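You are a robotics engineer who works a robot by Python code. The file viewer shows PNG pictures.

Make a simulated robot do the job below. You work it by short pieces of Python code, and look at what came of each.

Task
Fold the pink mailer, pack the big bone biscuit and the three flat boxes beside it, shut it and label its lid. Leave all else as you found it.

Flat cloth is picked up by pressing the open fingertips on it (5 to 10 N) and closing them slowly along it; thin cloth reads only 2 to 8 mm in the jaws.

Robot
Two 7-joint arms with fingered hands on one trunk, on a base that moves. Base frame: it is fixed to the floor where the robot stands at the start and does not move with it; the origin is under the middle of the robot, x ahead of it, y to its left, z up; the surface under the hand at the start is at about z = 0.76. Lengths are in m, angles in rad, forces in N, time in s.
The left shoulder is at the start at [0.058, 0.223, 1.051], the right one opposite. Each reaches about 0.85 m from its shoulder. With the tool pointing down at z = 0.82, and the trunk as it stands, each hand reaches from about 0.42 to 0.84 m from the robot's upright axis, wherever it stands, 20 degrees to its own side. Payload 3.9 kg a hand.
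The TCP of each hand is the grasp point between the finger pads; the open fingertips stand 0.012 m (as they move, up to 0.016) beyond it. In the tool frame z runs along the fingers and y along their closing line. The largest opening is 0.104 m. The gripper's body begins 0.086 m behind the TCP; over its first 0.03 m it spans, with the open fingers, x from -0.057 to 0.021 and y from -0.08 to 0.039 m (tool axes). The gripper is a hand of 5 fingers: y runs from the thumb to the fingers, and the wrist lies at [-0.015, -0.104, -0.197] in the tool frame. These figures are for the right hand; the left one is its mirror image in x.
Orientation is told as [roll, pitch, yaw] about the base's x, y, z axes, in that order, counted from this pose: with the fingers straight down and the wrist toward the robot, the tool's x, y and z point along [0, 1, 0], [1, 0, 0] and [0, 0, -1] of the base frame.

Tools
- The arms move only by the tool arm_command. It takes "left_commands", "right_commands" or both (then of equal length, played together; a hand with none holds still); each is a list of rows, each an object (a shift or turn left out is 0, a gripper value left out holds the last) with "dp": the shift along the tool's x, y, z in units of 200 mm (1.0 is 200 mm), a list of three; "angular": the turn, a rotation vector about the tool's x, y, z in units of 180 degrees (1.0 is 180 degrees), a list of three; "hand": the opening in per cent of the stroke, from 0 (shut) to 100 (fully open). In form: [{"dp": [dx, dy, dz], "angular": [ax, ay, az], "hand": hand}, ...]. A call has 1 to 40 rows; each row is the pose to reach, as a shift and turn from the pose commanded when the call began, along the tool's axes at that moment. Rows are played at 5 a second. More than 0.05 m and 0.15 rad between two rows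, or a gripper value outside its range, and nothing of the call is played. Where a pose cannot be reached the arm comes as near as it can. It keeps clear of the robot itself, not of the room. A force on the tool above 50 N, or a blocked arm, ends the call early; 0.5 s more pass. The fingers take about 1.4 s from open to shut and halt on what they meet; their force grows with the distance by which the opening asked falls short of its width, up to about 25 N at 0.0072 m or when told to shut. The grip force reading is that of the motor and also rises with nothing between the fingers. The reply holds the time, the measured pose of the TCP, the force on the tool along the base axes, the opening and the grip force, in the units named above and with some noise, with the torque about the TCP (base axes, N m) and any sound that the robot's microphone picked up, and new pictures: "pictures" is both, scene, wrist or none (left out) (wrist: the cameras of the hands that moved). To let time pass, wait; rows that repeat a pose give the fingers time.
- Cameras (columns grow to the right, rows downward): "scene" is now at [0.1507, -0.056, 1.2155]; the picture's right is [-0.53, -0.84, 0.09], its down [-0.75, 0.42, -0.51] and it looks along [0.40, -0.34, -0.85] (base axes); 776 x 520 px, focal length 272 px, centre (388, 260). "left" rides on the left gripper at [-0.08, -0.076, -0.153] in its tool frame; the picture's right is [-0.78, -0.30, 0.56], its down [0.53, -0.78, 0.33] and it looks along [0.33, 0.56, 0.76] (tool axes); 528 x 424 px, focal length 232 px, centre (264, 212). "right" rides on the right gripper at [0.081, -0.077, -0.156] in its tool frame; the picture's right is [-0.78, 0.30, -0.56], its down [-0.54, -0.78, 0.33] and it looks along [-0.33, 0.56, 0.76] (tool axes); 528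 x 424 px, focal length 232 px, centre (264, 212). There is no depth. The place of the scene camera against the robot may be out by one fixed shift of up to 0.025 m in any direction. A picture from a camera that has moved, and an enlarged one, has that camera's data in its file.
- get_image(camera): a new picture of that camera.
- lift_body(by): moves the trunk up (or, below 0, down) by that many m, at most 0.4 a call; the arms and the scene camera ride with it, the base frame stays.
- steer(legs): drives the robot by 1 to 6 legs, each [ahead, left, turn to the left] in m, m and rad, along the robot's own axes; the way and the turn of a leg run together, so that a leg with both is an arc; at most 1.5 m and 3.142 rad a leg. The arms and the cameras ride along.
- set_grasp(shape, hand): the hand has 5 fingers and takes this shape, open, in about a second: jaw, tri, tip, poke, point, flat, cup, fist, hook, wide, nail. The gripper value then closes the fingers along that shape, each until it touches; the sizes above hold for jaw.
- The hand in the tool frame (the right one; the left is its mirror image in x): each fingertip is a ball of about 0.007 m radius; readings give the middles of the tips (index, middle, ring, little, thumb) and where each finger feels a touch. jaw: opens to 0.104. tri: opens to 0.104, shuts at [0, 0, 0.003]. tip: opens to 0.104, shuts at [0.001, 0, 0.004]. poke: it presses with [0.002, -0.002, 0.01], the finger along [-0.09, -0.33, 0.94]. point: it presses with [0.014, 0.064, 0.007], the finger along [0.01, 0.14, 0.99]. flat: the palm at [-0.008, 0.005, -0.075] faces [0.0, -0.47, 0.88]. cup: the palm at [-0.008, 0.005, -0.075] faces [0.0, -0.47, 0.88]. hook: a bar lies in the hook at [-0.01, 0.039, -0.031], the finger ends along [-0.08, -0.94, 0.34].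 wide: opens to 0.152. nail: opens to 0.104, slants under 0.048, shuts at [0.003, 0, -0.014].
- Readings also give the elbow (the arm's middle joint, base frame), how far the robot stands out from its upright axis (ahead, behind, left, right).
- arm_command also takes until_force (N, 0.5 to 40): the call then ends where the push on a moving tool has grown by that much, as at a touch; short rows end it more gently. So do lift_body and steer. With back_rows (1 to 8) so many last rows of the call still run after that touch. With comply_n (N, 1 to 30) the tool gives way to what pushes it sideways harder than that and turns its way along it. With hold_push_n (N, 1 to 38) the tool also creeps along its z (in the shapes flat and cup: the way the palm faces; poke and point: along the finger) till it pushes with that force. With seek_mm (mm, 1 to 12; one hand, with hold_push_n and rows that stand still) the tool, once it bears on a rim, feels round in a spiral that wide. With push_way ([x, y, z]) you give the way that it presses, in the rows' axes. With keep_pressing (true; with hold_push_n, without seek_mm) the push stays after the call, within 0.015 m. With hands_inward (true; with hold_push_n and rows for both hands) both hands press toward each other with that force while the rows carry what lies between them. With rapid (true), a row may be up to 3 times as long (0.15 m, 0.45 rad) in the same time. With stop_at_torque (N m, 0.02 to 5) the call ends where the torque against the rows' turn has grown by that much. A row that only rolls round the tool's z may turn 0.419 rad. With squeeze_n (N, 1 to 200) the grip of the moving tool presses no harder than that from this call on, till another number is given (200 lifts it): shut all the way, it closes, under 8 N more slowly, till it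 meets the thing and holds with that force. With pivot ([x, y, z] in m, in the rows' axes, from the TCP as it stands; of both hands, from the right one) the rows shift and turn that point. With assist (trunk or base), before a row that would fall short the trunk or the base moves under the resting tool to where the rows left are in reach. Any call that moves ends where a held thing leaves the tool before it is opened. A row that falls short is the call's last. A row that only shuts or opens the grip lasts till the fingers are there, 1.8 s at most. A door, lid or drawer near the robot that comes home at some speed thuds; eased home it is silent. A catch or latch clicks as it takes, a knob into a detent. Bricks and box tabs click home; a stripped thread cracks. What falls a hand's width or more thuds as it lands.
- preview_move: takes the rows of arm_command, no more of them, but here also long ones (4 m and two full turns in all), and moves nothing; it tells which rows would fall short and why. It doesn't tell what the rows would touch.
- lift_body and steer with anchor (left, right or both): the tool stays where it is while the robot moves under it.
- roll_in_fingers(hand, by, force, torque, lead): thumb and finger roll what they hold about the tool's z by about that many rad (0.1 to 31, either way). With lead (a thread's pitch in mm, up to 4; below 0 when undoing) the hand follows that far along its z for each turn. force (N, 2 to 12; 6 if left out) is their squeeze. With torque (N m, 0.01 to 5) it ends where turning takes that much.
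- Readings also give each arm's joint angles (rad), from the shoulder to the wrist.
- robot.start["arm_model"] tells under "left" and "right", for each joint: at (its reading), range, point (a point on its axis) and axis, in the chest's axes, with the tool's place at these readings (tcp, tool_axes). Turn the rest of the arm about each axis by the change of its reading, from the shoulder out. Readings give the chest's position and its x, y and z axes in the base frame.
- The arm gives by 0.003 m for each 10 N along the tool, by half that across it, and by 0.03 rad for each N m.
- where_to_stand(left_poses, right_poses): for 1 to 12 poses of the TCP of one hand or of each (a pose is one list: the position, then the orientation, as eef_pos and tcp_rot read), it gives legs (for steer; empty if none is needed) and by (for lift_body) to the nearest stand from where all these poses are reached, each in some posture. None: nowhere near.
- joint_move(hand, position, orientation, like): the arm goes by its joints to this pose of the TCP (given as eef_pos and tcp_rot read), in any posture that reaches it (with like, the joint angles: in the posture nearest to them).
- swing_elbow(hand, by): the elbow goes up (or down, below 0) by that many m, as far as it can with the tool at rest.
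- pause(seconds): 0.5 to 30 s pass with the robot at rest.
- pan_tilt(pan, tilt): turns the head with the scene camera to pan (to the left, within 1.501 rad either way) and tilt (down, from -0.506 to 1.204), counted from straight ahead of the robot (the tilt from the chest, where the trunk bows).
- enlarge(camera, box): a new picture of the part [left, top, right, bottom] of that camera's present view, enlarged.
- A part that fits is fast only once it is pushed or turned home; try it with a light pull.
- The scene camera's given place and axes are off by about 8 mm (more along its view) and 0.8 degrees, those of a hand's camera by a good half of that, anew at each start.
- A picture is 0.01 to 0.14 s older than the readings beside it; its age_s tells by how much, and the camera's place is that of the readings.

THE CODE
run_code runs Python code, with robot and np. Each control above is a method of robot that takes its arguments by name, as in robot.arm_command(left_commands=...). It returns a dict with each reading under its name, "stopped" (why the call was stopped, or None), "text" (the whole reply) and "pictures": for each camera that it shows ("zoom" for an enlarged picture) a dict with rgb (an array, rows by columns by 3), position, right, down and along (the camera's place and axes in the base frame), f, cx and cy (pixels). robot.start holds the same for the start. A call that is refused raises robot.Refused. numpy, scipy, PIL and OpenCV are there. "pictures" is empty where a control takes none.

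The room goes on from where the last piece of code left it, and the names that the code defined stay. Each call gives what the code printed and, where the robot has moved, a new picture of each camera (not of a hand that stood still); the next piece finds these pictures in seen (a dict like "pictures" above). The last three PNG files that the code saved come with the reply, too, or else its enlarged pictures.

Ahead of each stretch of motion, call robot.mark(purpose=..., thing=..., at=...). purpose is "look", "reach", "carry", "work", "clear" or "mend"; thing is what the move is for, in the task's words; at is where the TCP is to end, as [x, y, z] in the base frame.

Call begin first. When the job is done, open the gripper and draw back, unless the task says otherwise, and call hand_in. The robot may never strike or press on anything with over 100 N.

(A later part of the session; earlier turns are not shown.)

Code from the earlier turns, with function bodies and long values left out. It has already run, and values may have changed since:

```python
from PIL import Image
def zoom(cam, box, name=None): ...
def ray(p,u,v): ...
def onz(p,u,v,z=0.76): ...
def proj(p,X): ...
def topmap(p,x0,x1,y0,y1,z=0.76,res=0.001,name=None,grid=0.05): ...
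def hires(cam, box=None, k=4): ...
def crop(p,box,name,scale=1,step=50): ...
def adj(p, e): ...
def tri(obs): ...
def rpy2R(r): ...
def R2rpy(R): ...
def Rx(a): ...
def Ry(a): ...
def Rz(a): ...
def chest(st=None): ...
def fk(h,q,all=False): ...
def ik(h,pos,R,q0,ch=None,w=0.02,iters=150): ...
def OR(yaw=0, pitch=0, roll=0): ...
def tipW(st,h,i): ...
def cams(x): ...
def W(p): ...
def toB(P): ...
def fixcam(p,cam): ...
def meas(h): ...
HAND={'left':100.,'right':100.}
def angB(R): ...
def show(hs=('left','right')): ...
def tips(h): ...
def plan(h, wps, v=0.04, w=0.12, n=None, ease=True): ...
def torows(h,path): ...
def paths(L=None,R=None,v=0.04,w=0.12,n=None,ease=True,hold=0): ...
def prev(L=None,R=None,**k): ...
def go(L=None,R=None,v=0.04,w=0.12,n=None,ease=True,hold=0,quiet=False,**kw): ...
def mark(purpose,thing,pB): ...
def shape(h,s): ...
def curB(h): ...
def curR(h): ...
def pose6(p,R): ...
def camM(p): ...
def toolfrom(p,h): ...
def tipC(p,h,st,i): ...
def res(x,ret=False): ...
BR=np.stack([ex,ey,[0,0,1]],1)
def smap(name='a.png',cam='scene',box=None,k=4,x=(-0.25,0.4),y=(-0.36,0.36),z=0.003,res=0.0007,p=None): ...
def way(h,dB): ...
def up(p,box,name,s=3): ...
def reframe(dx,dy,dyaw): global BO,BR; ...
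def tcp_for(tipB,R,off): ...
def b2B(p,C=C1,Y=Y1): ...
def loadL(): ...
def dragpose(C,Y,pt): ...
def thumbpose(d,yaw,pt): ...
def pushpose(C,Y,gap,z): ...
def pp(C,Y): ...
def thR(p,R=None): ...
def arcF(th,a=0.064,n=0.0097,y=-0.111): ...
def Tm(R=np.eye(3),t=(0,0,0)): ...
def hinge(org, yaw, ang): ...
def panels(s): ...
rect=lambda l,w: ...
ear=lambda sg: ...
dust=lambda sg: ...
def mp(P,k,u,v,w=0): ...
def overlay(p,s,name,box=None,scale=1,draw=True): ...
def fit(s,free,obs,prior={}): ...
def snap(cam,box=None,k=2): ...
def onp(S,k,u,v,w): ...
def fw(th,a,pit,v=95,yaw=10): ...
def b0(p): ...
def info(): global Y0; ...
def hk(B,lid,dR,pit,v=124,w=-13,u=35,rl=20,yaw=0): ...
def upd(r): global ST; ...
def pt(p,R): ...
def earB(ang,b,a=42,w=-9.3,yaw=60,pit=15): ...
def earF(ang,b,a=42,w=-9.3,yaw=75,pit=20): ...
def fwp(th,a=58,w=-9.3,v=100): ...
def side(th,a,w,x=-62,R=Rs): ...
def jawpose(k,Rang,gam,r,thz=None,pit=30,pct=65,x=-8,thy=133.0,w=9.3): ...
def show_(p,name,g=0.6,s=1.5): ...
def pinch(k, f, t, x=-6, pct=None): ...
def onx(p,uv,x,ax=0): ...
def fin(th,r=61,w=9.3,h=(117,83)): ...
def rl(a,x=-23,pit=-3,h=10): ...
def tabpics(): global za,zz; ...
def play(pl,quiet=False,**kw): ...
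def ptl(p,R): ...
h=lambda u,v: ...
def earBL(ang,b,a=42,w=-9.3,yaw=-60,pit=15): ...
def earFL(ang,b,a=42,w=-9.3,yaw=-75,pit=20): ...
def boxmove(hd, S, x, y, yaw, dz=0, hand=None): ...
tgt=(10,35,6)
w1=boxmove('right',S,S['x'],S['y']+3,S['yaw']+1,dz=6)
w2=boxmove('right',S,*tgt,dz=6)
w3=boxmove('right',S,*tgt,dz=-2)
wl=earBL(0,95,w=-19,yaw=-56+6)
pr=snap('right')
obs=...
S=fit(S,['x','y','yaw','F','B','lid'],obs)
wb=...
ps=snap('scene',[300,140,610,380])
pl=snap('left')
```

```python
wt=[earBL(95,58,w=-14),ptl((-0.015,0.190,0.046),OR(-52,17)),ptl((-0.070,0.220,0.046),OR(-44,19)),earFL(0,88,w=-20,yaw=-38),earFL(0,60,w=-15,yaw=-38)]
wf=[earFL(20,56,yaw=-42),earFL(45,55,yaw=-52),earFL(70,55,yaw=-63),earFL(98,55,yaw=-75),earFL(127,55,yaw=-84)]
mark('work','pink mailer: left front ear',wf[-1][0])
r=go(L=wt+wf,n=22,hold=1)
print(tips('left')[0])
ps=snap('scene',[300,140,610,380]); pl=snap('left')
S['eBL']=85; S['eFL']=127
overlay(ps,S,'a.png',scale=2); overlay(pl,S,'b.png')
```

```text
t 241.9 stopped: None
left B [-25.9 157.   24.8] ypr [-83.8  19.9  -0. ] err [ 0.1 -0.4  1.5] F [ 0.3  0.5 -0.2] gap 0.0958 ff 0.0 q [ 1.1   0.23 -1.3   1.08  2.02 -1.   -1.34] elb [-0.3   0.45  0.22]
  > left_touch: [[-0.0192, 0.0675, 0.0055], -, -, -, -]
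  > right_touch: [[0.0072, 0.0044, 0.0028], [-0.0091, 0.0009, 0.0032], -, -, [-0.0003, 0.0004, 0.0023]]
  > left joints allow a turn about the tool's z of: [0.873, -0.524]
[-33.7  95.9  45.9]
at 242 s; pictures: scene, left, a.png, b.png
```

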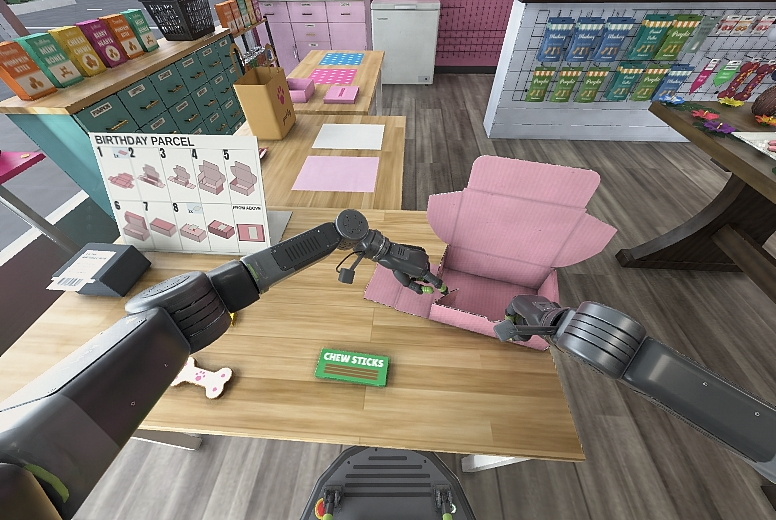

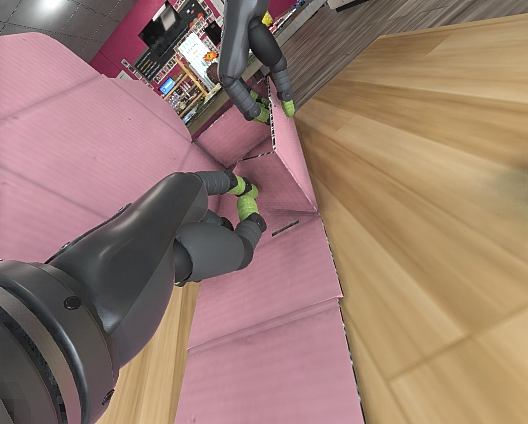

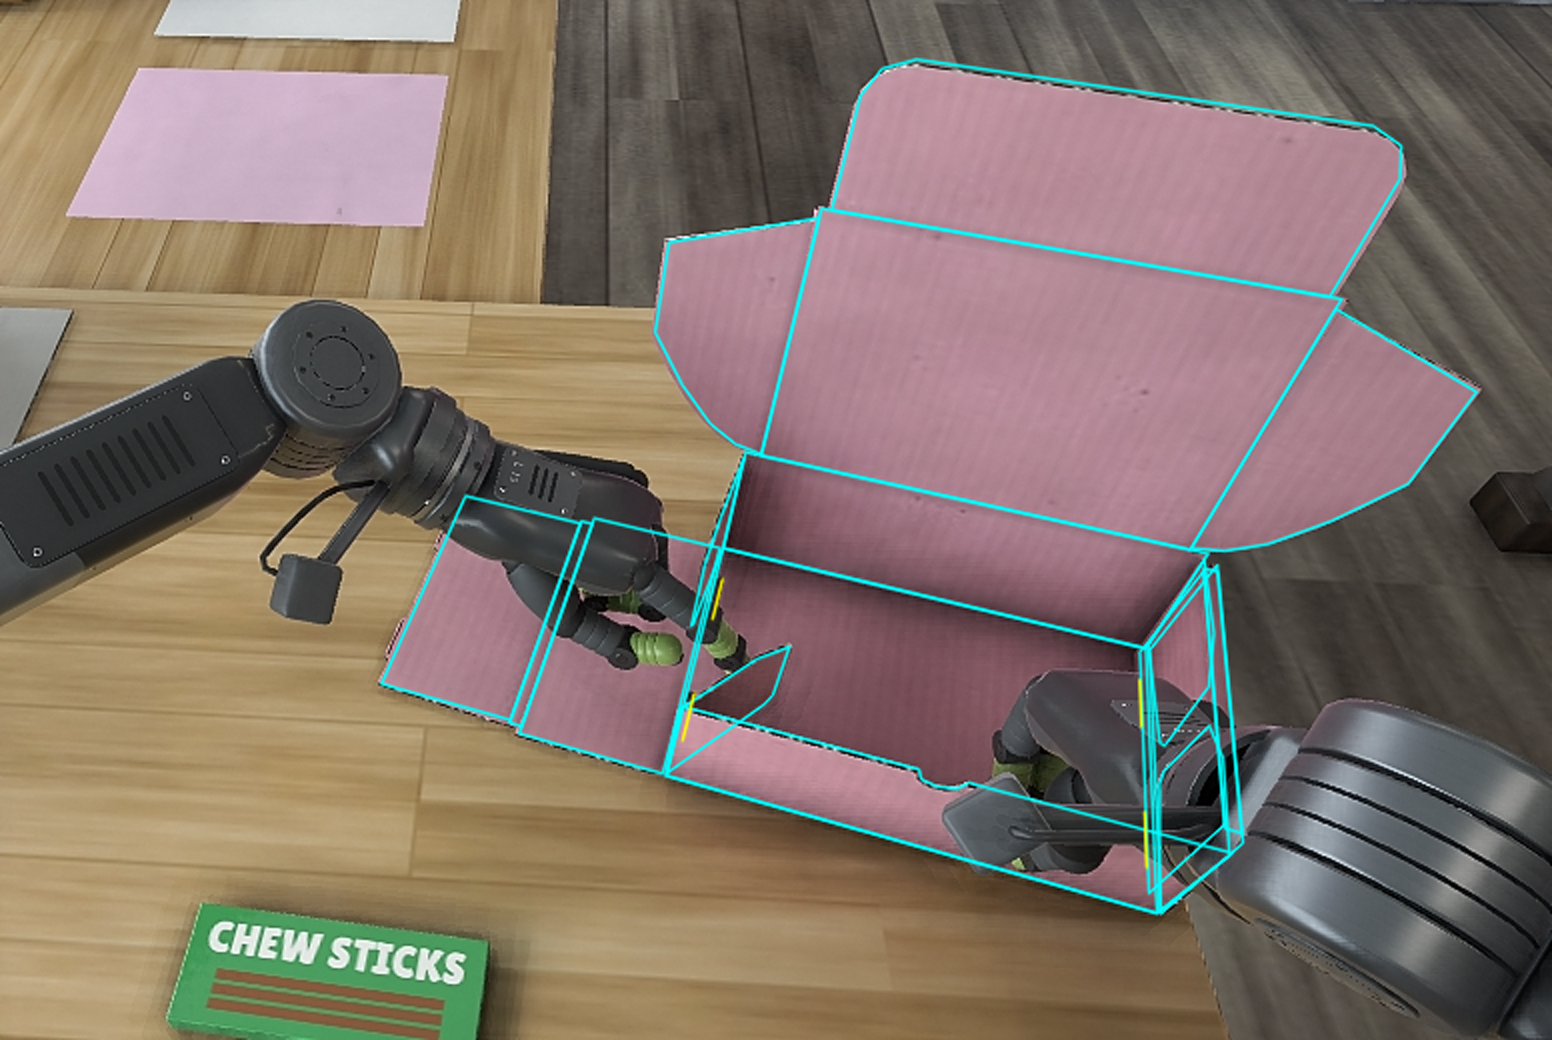

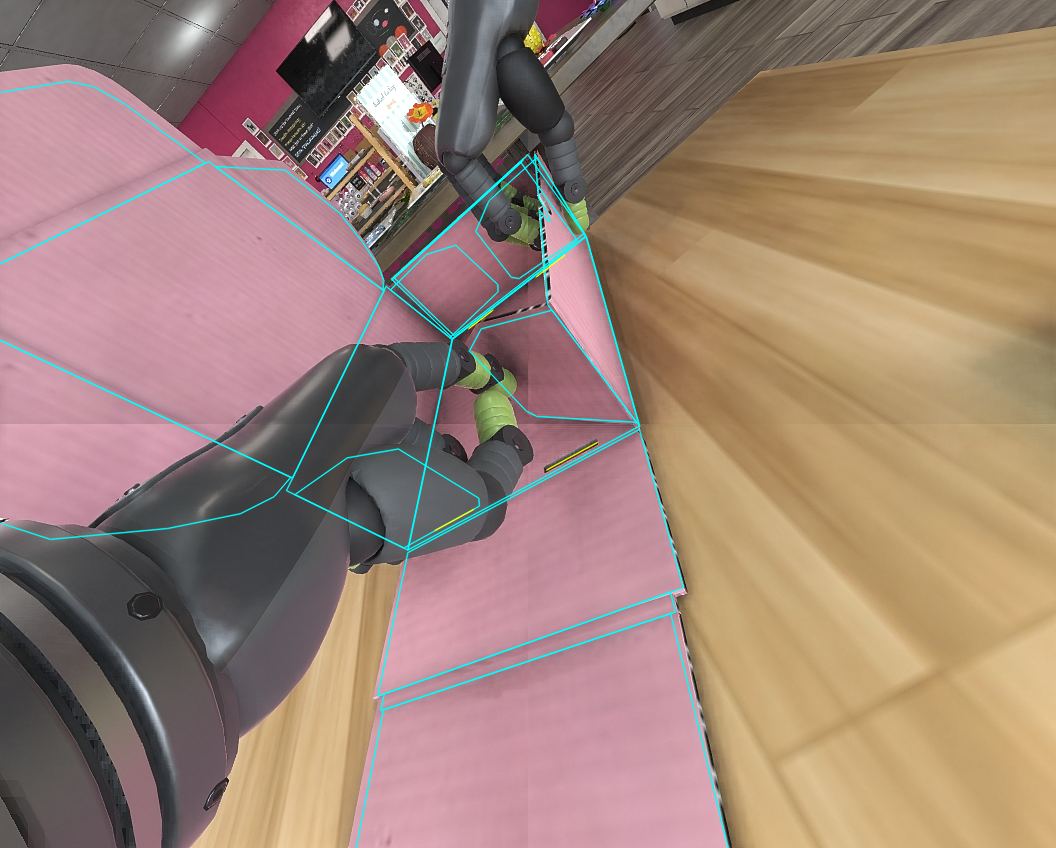

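```python
S['eFL']=86
def thL(yz,pit=35,pct=60,x=-45):
    R=OR(-90,pit); off=np.array([0,-(8+0.52*pct),2.0])
    return ((np.array([x,yz[0],yz[1]])-R@off)/1000,R,float(pct))
def arcL(L,rad=143,w=10): a=np.radians(L); return (122.5+rad*np.cos(a)+w*np.sin(a), 2.3+rad*np.sin(a)-w*np.cos(a))
w_ret=[(curB('left')+[0,0.04,0.012],OR(-86,24),100),((-0.045,0.280,0.064),OR(-90,35),100)]
w_ins=[thL((308,13)),thL((264,12))]
w_up=[thL(arcL(L),pit=p_) for L,p_ in ((15,35),(35,33),(55,30),(78,28))]
w_over=[pinch('L',(190,185),(258,140),x=-30),pinch('L',(262,135),(330,90),x=-12),jawpose('L',40,0,62,pit=32,w=22,x=-8)]
w_push=[jawpose('L',R_,g,58,pit=30) for R_,g in ((48,6),(64,14),(80,22),(90,36),(90,62),(90,88))]
w_roll=[pinch('L',fin(th,h=(115.5,83)),t) for th,t in [(72,(134,53)),(55,(133,50)),(45,(133,44)),(35,(133,36)),(25,(132.5,31)),(15,(132,28))]]
w_palm=[((-0.012,0.119,0.026),OR(-90,0,-6),12),((-0.029,0.119,0.026),OR(-90,-5,-31),12)]
allw=w_ret+w_ins+w_up+w_over+w_push+w_roll+w_palm
for w_ in allw: print(np.round(1000*np.array(w_[0])),angB(BR@w_[1]),round(w_[2]))
rows=[(W(w_[0]),BR@w_[1],w_[2]) for w_ in allw]
print(robot.preview_move(left_commands=torows('left',rows))['text'])
```

```text
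[-26. 197.  35.] [-86.  24.   0.] 100
[-45. 280.  64.] [-90.  35.   0.] 100
[-45. 277.  37.] [-90.  35.   0.] 60
[-45. 233.  36.] [-90.  35.   0.] 60
[-45. 232.  54.] [-90.  35.   0.] 60
[-45. 214.  99.] [-90.  33.   0.] 60
[-45. 180. 135.] [-90.  30.   0.] 60
[-45. 128. 160.] [-90.  28.  -0.] 60
[-30. 226. 166.] [-90.   33.5   0. ] 64
[-12. 298. 116.] [-90.   33.5   0. ] 64
[ -8. 286.  62.] [-90.  32.   0.] 65
[ -8. 258.  90.] [-90.  30.   0.] 65
[ -8. 218. 117.] [-90.  30.   0.] 65
[ -8. 170. 128.] [-90.  30.   0.] 65
[ -8. 131. 123.] [-90.  30.   0.] 65
[ -8. 109. 105.] [-90.  30.   0.] 65
[-8. 97. 80.] [-90.  30.   0.] 65
[-6. 95. 68.] [-90.   16.2   0. ] 65
[-6. 97. 58.] [-90.    6.8   0. ] 56
[-6. 99. 50.] [-90.    4.6  -0. ] 50
[ -6. 103.  42.] [-90.    5.1  -0. ] 44
[ -6. 107.  36.] [-90.    4.1   0. ] 35
[ -6. 111.  32.] [-90.    2.1   0. ] 25
[-12. 119.  26.] [-90.  -0.  -6.] 12
[-29. 119.  26.] [-90.  -5. -31.] 12
left hand would fall short: row 25 (row 25: joint 2 at its end (1 is at the shoulder); short by 0.008 m and 0.244 rad; the last pose is in reach with the trunk moved by -0.2 m; with assist the robot looks for a place from which the rows are in reach)
left fingertips at the last pose, as now bent (base frame): [[0.28, -0.59, 0.789], [0.361, -0.569, 0.832], [0.374, -0.576, 0.83], [0.385, -0.583, 0.826], [0.307, -0.573, 0.817]]
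at 242 s; pictures: scene
```

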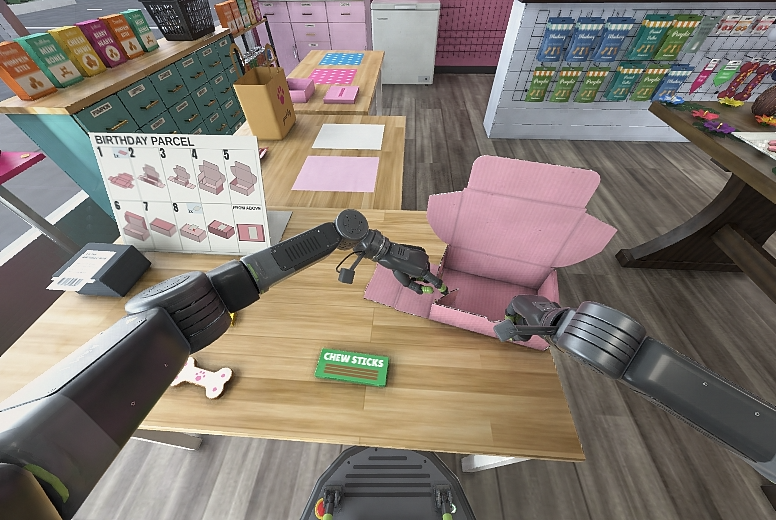

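```python
info()
def tf(w_,x,y,yaw): D=Rz(yaw); return (D@np.array(w_[0])+np.array([x,y,0])/1000,D@w_[1],w_[2])
def pv(hd,ws):
    t=robot.preview_move(**{hd+'_commands':torows(hd,[(W(w_[0]),BR@w_[1],w_[2] if len(w_)>2 and w_[2] is not None else HAND[hd]) for w_ in ws])})['text']; return t.split('\n')[0][:230]
rad=[((0.010,0.119,0.020),OR(-90,2,12),12),((0.018,0.119,0.016),OR(-90,-2,30),12)]
print('radial',pv('left',[w_ret[1],w_push[3],w_roll[-1]]+rad))
hr=(curB('right'),curR('right'),0)
for x,y,yaw in [(0,60,0),(0,60,10),(-20,80,10),(0,100,12),(-30,100,15),(0,140,15),(10,170,15)]:
    print((x,y,yaw),pv('left',[w_ret[1]]+[tf(w_,x,y,yaw) for w_ in [w_over[2],w_push[3],w_roll[-1]]+w_palm]),'|',pv('right',[tf(hr,x,y,yaw)]))
```

```text
robot [-0.506   0.0859  0.    ] Y0 19.463360542355264 C in B0 [-0.0677 -0.2352  0.    ]
table edge [[-247.0, -179.0], [-91.0, -139.0], [103.0, -89.0], [346.0, -26.0]] chew [-0.1915  0.184   0.    ] [-0.2167  0.3214  0.    ]
radial every row is in reach
(0, 60, 0) left hand would fall short: row 2, 6 (row 2: joint 4 at its end (1 is at the shoulder); short by 0.006 m and 0.0 rad; the last pose is in reach with the trunk moved by -0.15 m; with assist the robot looks for a place from which th | every row is in reach
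(0, 60, 10) every row is in reach | every row is in reach
(-20, 80, 10) every row is in reach | every row is in reach
(0, 100, 12) every row is in reach | every row is in reach
(-30, 100, 15) every row is in reach | every row is in reach
(0, 140, 15) every row is in reach | every row is in reach
(10, 170, 15) every row is in reach | every row is in reach
at 242 s; pictures: scene
```

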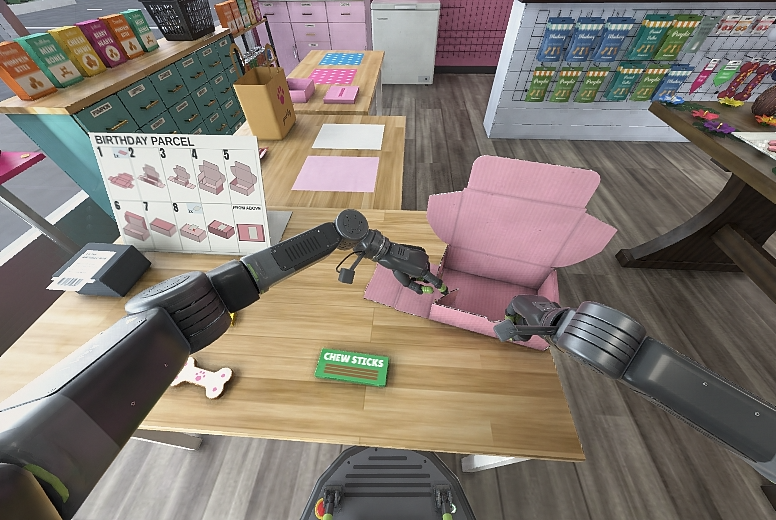

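```python
def tilt(w_,a):
    c=np.array([0.080,0,0]); D=Ry(a); return (D@(np.array(w_[0])-c)+c,D@w_[1],w_[2])
T=(-20,60,10)
h0=(toB(meas('right')[0]),BR.T@meas('right')[1],0)
wr=[tf(tilt(h0,2),-1,3,0.5),tf(tilt(h0,7),-10,30,5),tf(tilt(h0,10.5),*T)]
wl=[tf(w_ret[0],-4,14,2),tf((w_ret[1][0]+np.array([0,0.006,0.004]),w_ret[1][1],100),*T)]
mark('work','pink mailer: tip it to get under the left flap',wr[-1][0])
r=go(R=wr,L=wl,n=12)
reframe(T[0]/1000,T[1]/1000,T[2])
shape('left','jaw')
ps=snap('scene',[280,140,590,380]); pl=snap('left'); pr=snap('right')
St={**S,'pitch':10.5,'x':80-80*np.cos(np.radians(10.5)),'z':2.3+80*np.sin(np.radians(10.5))}
overlay(ps,St,'a.png',scale=2); overlay(pl,St,'b.png'); overlay(pr,St,'c.png')
```

```text
t 245.6 stopped: None
left B [-114.6  332.6   70.1] ypr [-80.   34.8  -0. ] err [-0.7 -1.2  2.1] F [-0.  -0.1 -1.3] gap 0.0958 ff 0.1 q [ 0.9   0.75 -1.04  1.36  2.35 -1.19 -1.58] elb [-0.43  0.57  0.22]
right B [-84.7  -0.5  69.3] ypr [ 24.3 -11.8   2.6] err [-2.  -1.6 -2.3] F [-0.   0.2 -0.2] gap 0.0038 ff 16.2 q [ 0.48  0.89 -0.59  2.28  0.74 -1.58  0.82] elb [-0.23 -0.32  0.19]
  > right_touch: [[0.0067, 0.0046, 0.0024], [-0.0102, 0.0018, 0.0048], [-0.0264, -0.0018, -0.0005], -, [-0.0009, 0.0, 0.0009]]
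  > left joints allow a turn about the tool's z of: [1.92, -0.873]
  > right joints allow a turn about the tool's z of: [1.92, -3.84]
frame [ 0.2992 -0.5985  0.76  ] -28.41791379253099
left jaw None [[-7.0, 59.0, 2.0], [11.0, 51.0, 5.0], [30.0, 50.0, 2.0], [43.0, 48.0, -15.0], [-2.0, -54.0, 3.0]] 0.0938
at 251 s; pictures: scene, right, left, a.png, b.png, c.png
```

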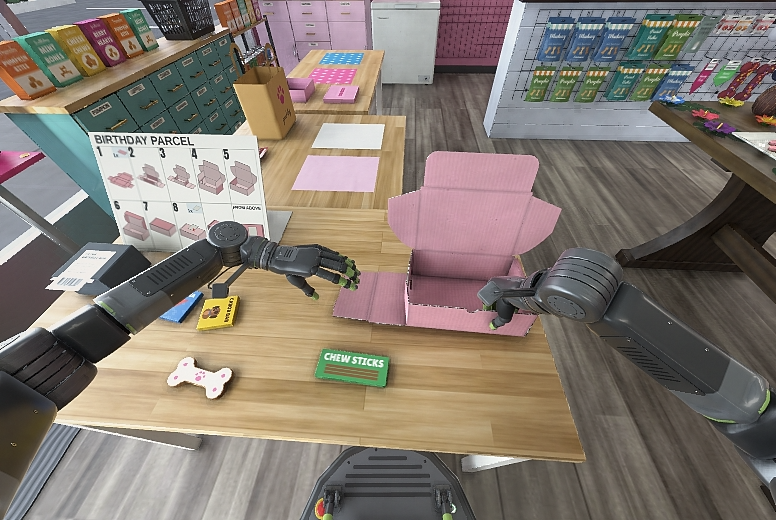

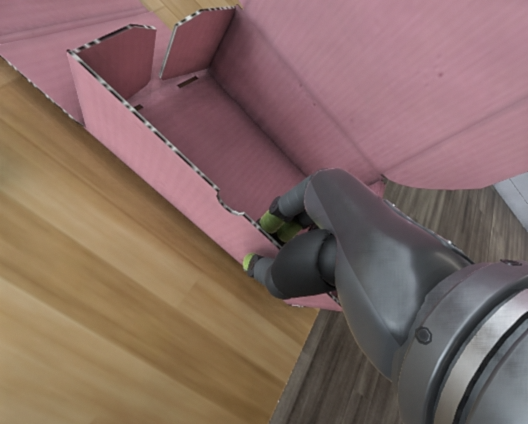

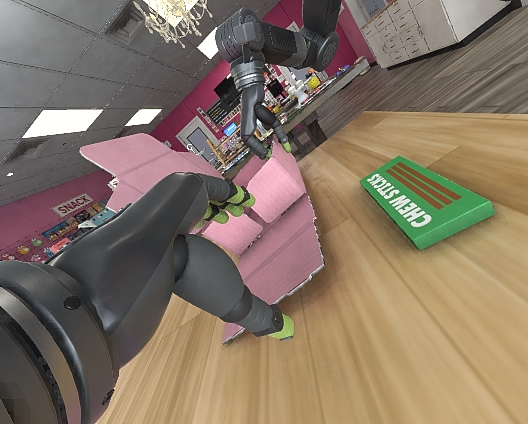

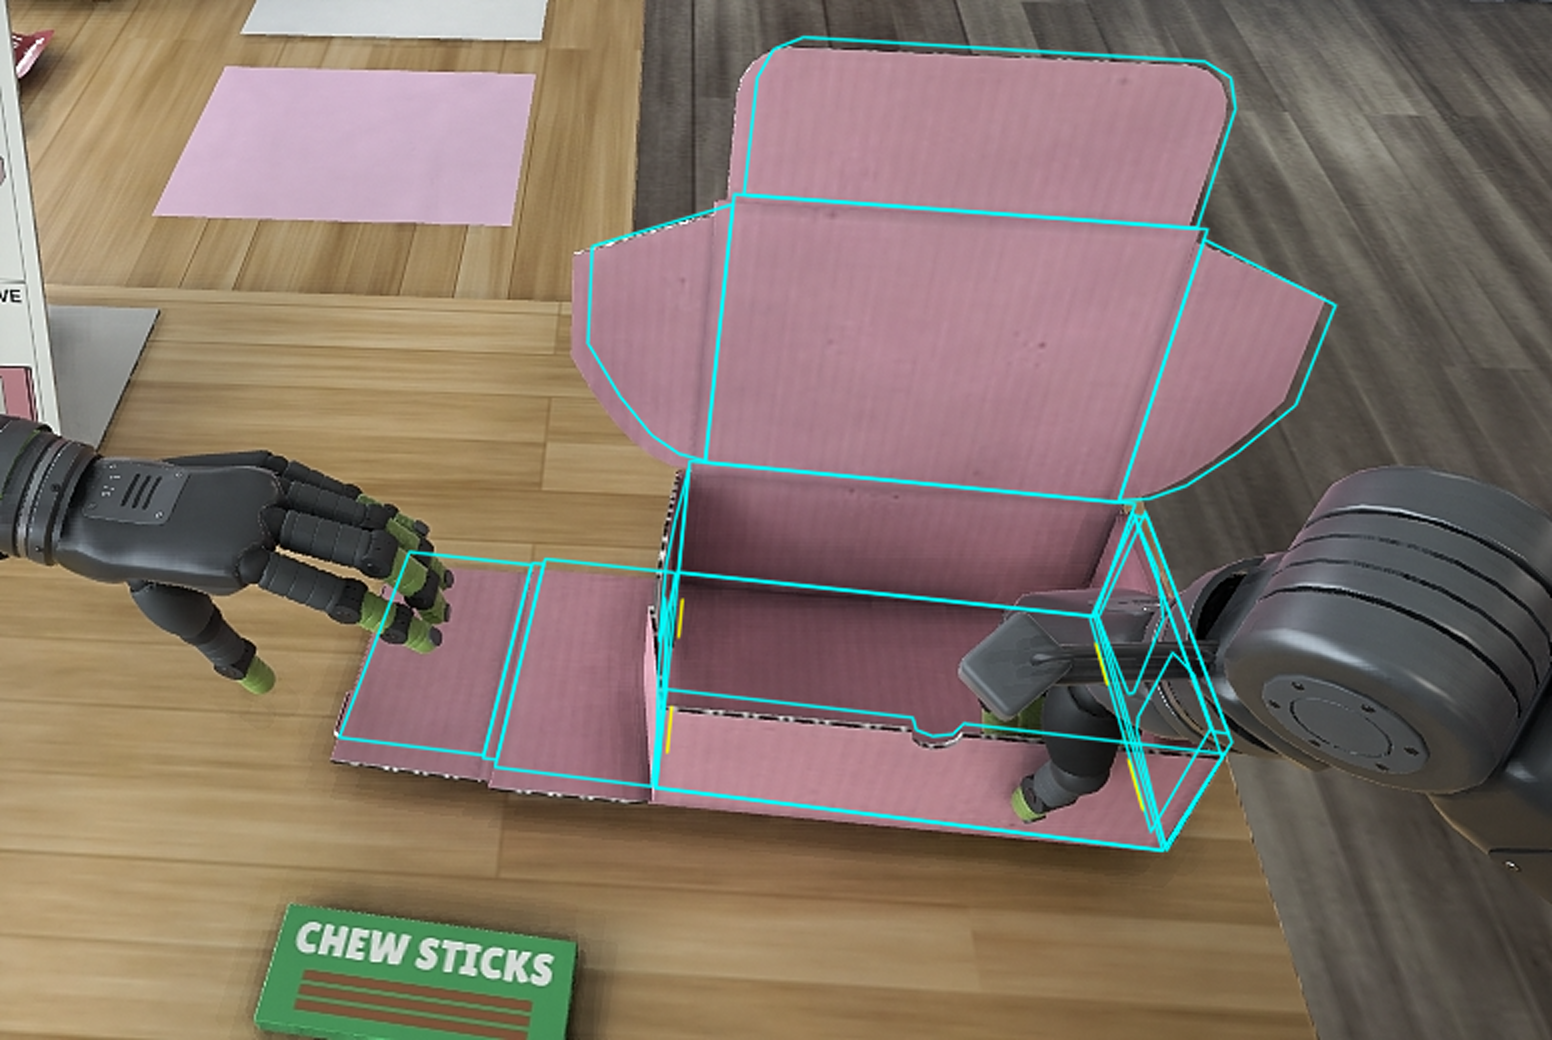

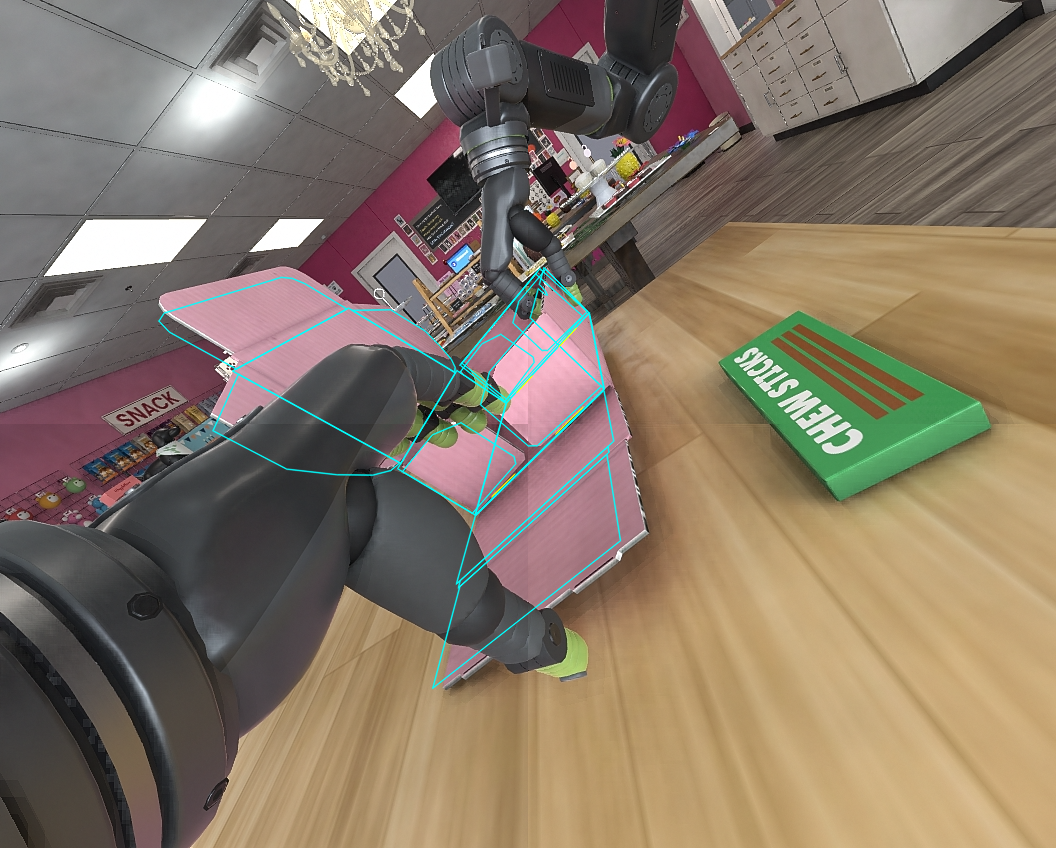

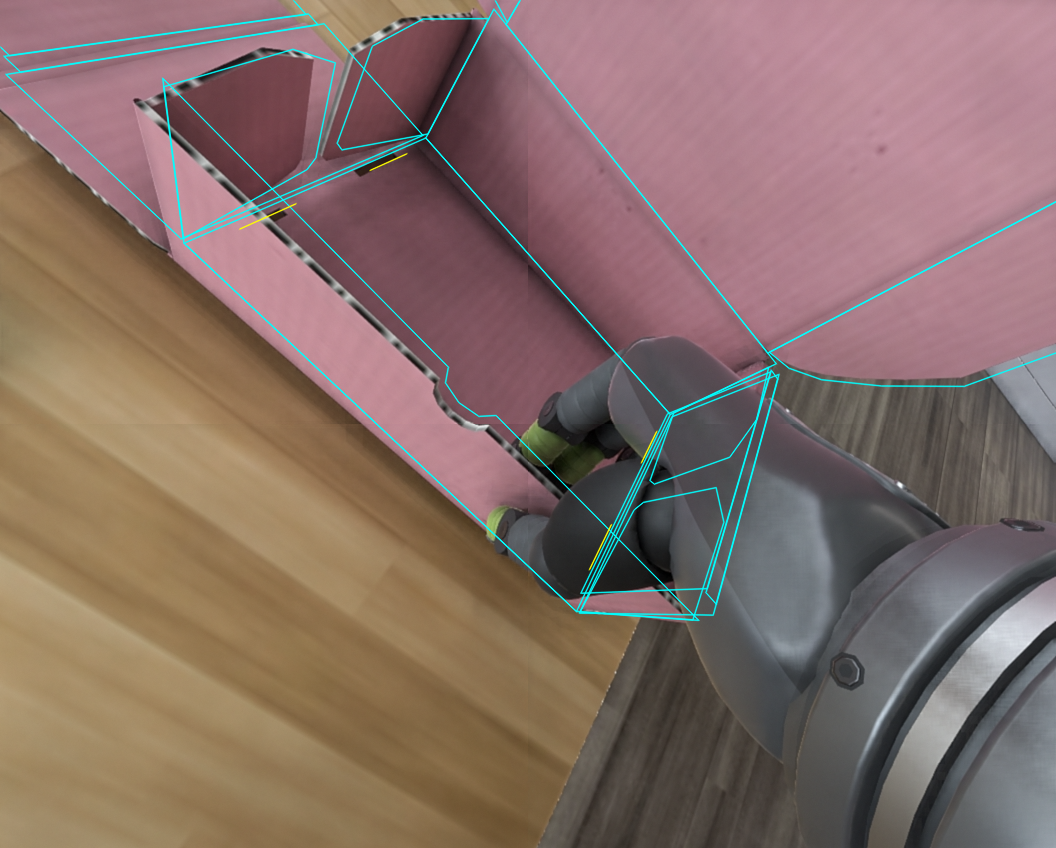

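```python
obs=[(ps,[(('iL',75.2,73.2),h(333,758)),(('dL',69,-119),h(574,255)),(('dR',69,119),h(1322,304)),(('L',78.8,79.8),h(489,786)),(('F',76.2,-120.5),h(665,704))]),
 (pl,[(('iL',75.2,73.2),(645,532)),(('iL',75.2,-73.2),(441,688)),(('L',78.8,79.8),(628,434))]),
 (pr,[(('base',25.8,116.6),(358,173)),(('base',-25.8,116.6),(285,211)),(('F',76.2,11),(486,427)),(('F',76.2,-120.5),(140,101))])]
St=fit(St,['x','y','z','yaw','pitch','F','B'],obs)
for v in (73,45,0,-73): print(np.round(1000*onp(St,'iL',75.2,v,-2.3),1))
print(tips('left'))
```

```text
{'x': np.float64(-0.9), 'y': np.float64(1.5), 'z': np.float64(15.6), 'yaw': np.float64(1.7), 'pitch': np.float64(9.2), 'F': np.float64(86.8), 'B': np.float64(84.5)} res [3, 1, 4, 1, 2, -2, 4, 0, 0, 4, 1, 1, 7, -1, 2, 6, 2, -1, 0, -1, 1, 0, -1, -3]
[-81.8 282.7  24.9]
[-54.2 283.6  20.5]
[ -9.8 284.9  13.3]
[ 62.3 287.1   1.7]
[[-52.7 234.9 101.9]
 [-34.7 240.3  94.6]
 [-16.3 242.6  96.7]
 [ -3.3 253.9 110. ]
 [-48.3 327.3  36.4]]
at 251 s; pictures: none, as the robot has not moved
```

```python
w_ins=[thL((312,13),x=-56),thL((296,10.5),x=-57),thL((262,11),x=-57)]
mark('reach','pink mailer: under the left flap',w_ins[-1][0])
r=go(L=w_ins,n=8,hold=1)
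print(tips('left'))
ps=snap('scene',[280,200,470,350]); pl=snap('left')
Image.fromarray(ps['rgb']).save('a.png'); Image.fromarray(pl['rgb']).save('b.png')
```

```text
t 253.8 stopped: None
left B [-57.  231.   37.2] ypr [-90.   34.8   0.1] err [-0.  -0.   2.1] F [0.6 2.  0.1] gap 0.063 ff 0.1 q [ 0.83  0.67 -1.08  1.41  2.28 -1.06 -1.58] elb [-0.32  0.55  0.2 ]
  > left_touch: [-, -, -, -, [-0.0011, -0.0361, -0.0424]]
  > right_touch: [[0.0075, 0.0037, 0.003], [-0.0101, 0.0013, 0.0041], [-0.026, -0.0026, -0.0013], -, [-0.001, -0.0009, 0.0005]]
  > left joints allow a turn about the tool's z of: [1.92, -0.873]
[[-63.5 197.6  55.4]
 [-45.5 197.6  54.8]
 [-29.5 198.2  57.8]
 [-15.4 204.8  70.8]
 [-56.9 263.6  11.4]]
at 254 s; pictures: scene, left, a.png, b.png
```

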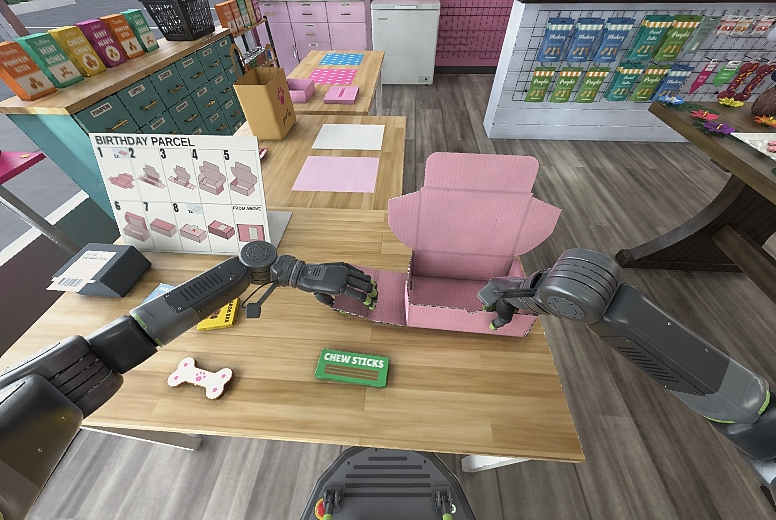

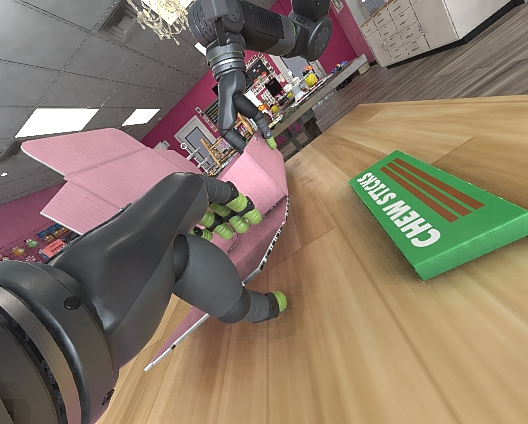

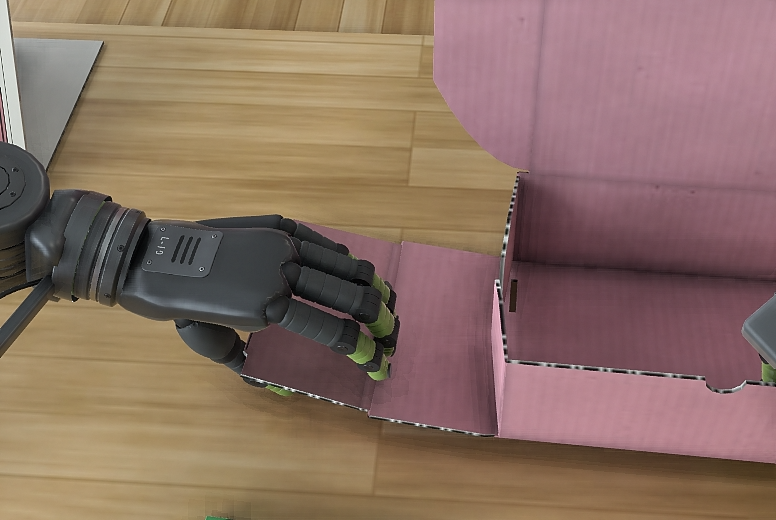

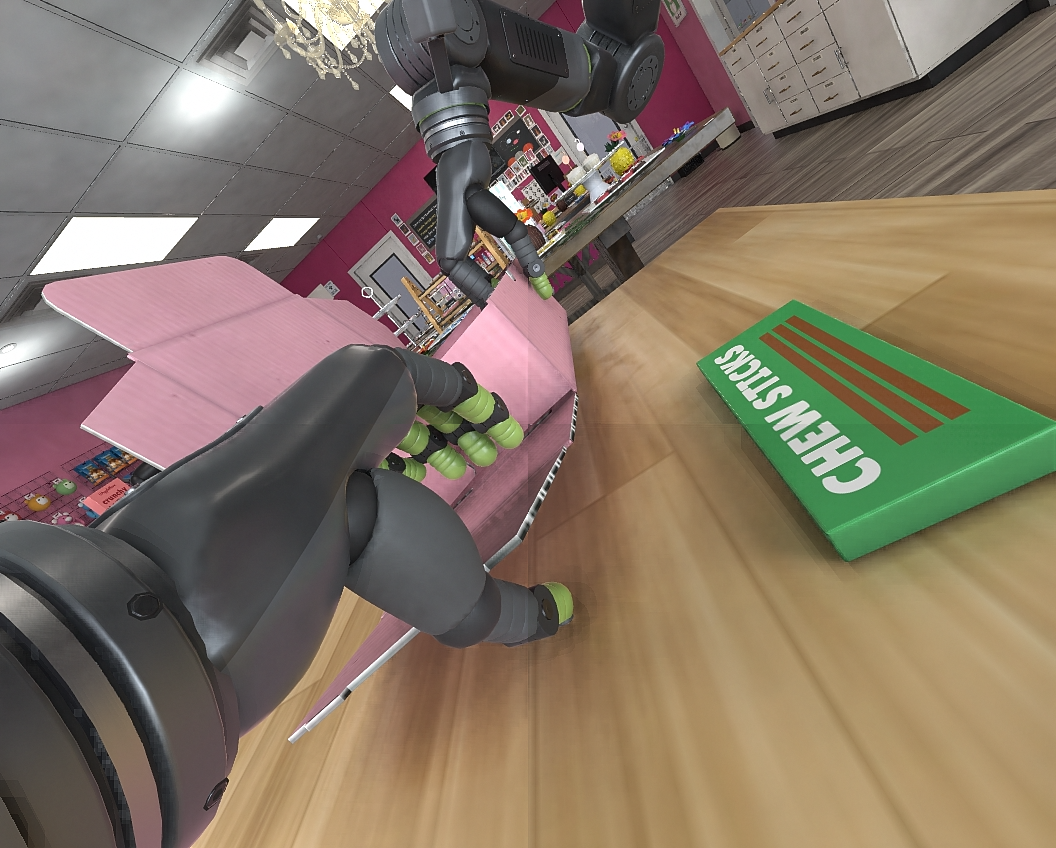

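```python
hdn=(h0[0]+np.array([0.001,0.001,-0.0035]),h0[1],0)
w_up=[thL(arcL(L,rad),pit=p_,x=x_) for L,p_,rad,x_ in ((18,34,147,-55),(35,32,145,-52),(55,30,142,-48),(80,28,140,-42))]
mark('work','pink mailer: left wall',w_up[-1][0])
r=go(R=[tilt(h0,4),hdn],L=[thL((267,14),x=-57)],n=5)
r=go(L=w_up,n=12,hold=1)
print(tips('left'))
ps=snap('scene',[280,140,590,380]); pl=snap('left'); pr=snap('right')
S.update(x=-1,y=1.5,yaw=1.7,L=68,sL=12,iL=12)
overlay(ps,S,'a.png',scale=2); overlay(pl,S,'b.png'); overlay(pr,S,'c.png')
```

```text
t 255.3 stopped: None
left B [-57.9 236.   39.7] ypr [-90.   34.8   0.1] err [-0.9 -0.1  1.6] F [ 0.6 -0.3 -0.1] gap 0.061 ff 0.0 q [ 0.83  0.68 -1.08  1.4   2.29 -1.07 -1.58] elb [-0.32  0.55  0.2 ]
right B [-84.5 -46.9  41.3] ypr [13.9 -1.4  0.2] err [-3.1 -0.8  2.1] F [ 0.2 -0.4  9.2] gap 0.0035 ff 16.7 q [ 0.29  0.94 -0.64  2.37  0.42 -1.39  0.9 ] elb [-0.32 -0.35  0.19]
  > left_touch: [-, -, -, -, [0.0011, -0.0361, -0.0315]]
  > right_touch: [[0.0065, 0.0042, 0.0027], [-0.0102, 0.0016, 0.0029], [-0.0263, -0.0035, 0.0], -, [-0.0012, -0.0004, 0.002]]
  > left joints allow a turn about the tool's z of: [1.92, -0.873]
  > right joints allow a turn about the tool's z of: [0.698, -4.189]
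t 258.1 stopped: None
left B [-42.6 121.5 160.4] ypr [-89.7  28.2  -0.3] err [-0.6 -1.5  1.8] F [0.2 1.7 0.3] gap 0.061 ff 0.1 q [ 1.17  0.53 -1.22  1.63  2.05 -0.88 -1.  ] elb [-0.24  0.52  0.26]
  > left_touch: [-, -, -, -, [0.0001, -0.0331, 0.0063]]
  > right_touch: [[0.0062, 0.0043, 0.0021], [-0.0092, 0.0016, 0.0046], [-0.0261, -0.0031, -0.0015], -, [-0.0011, 0.001, 0.0021]]
  > left joints allow a turn about the tool's z of: [2.443, -0.524]
[[-48.9  86.2 174.7]
 [-30.9  86.3 174. ]
 [-14.9  86.6 176.9]
 [ -0.7  91.7 190.5]
 [-42.9 154.2 139.5]]
at 258 s; pictures: scene, right, left, a.png, b.png, c.png
```

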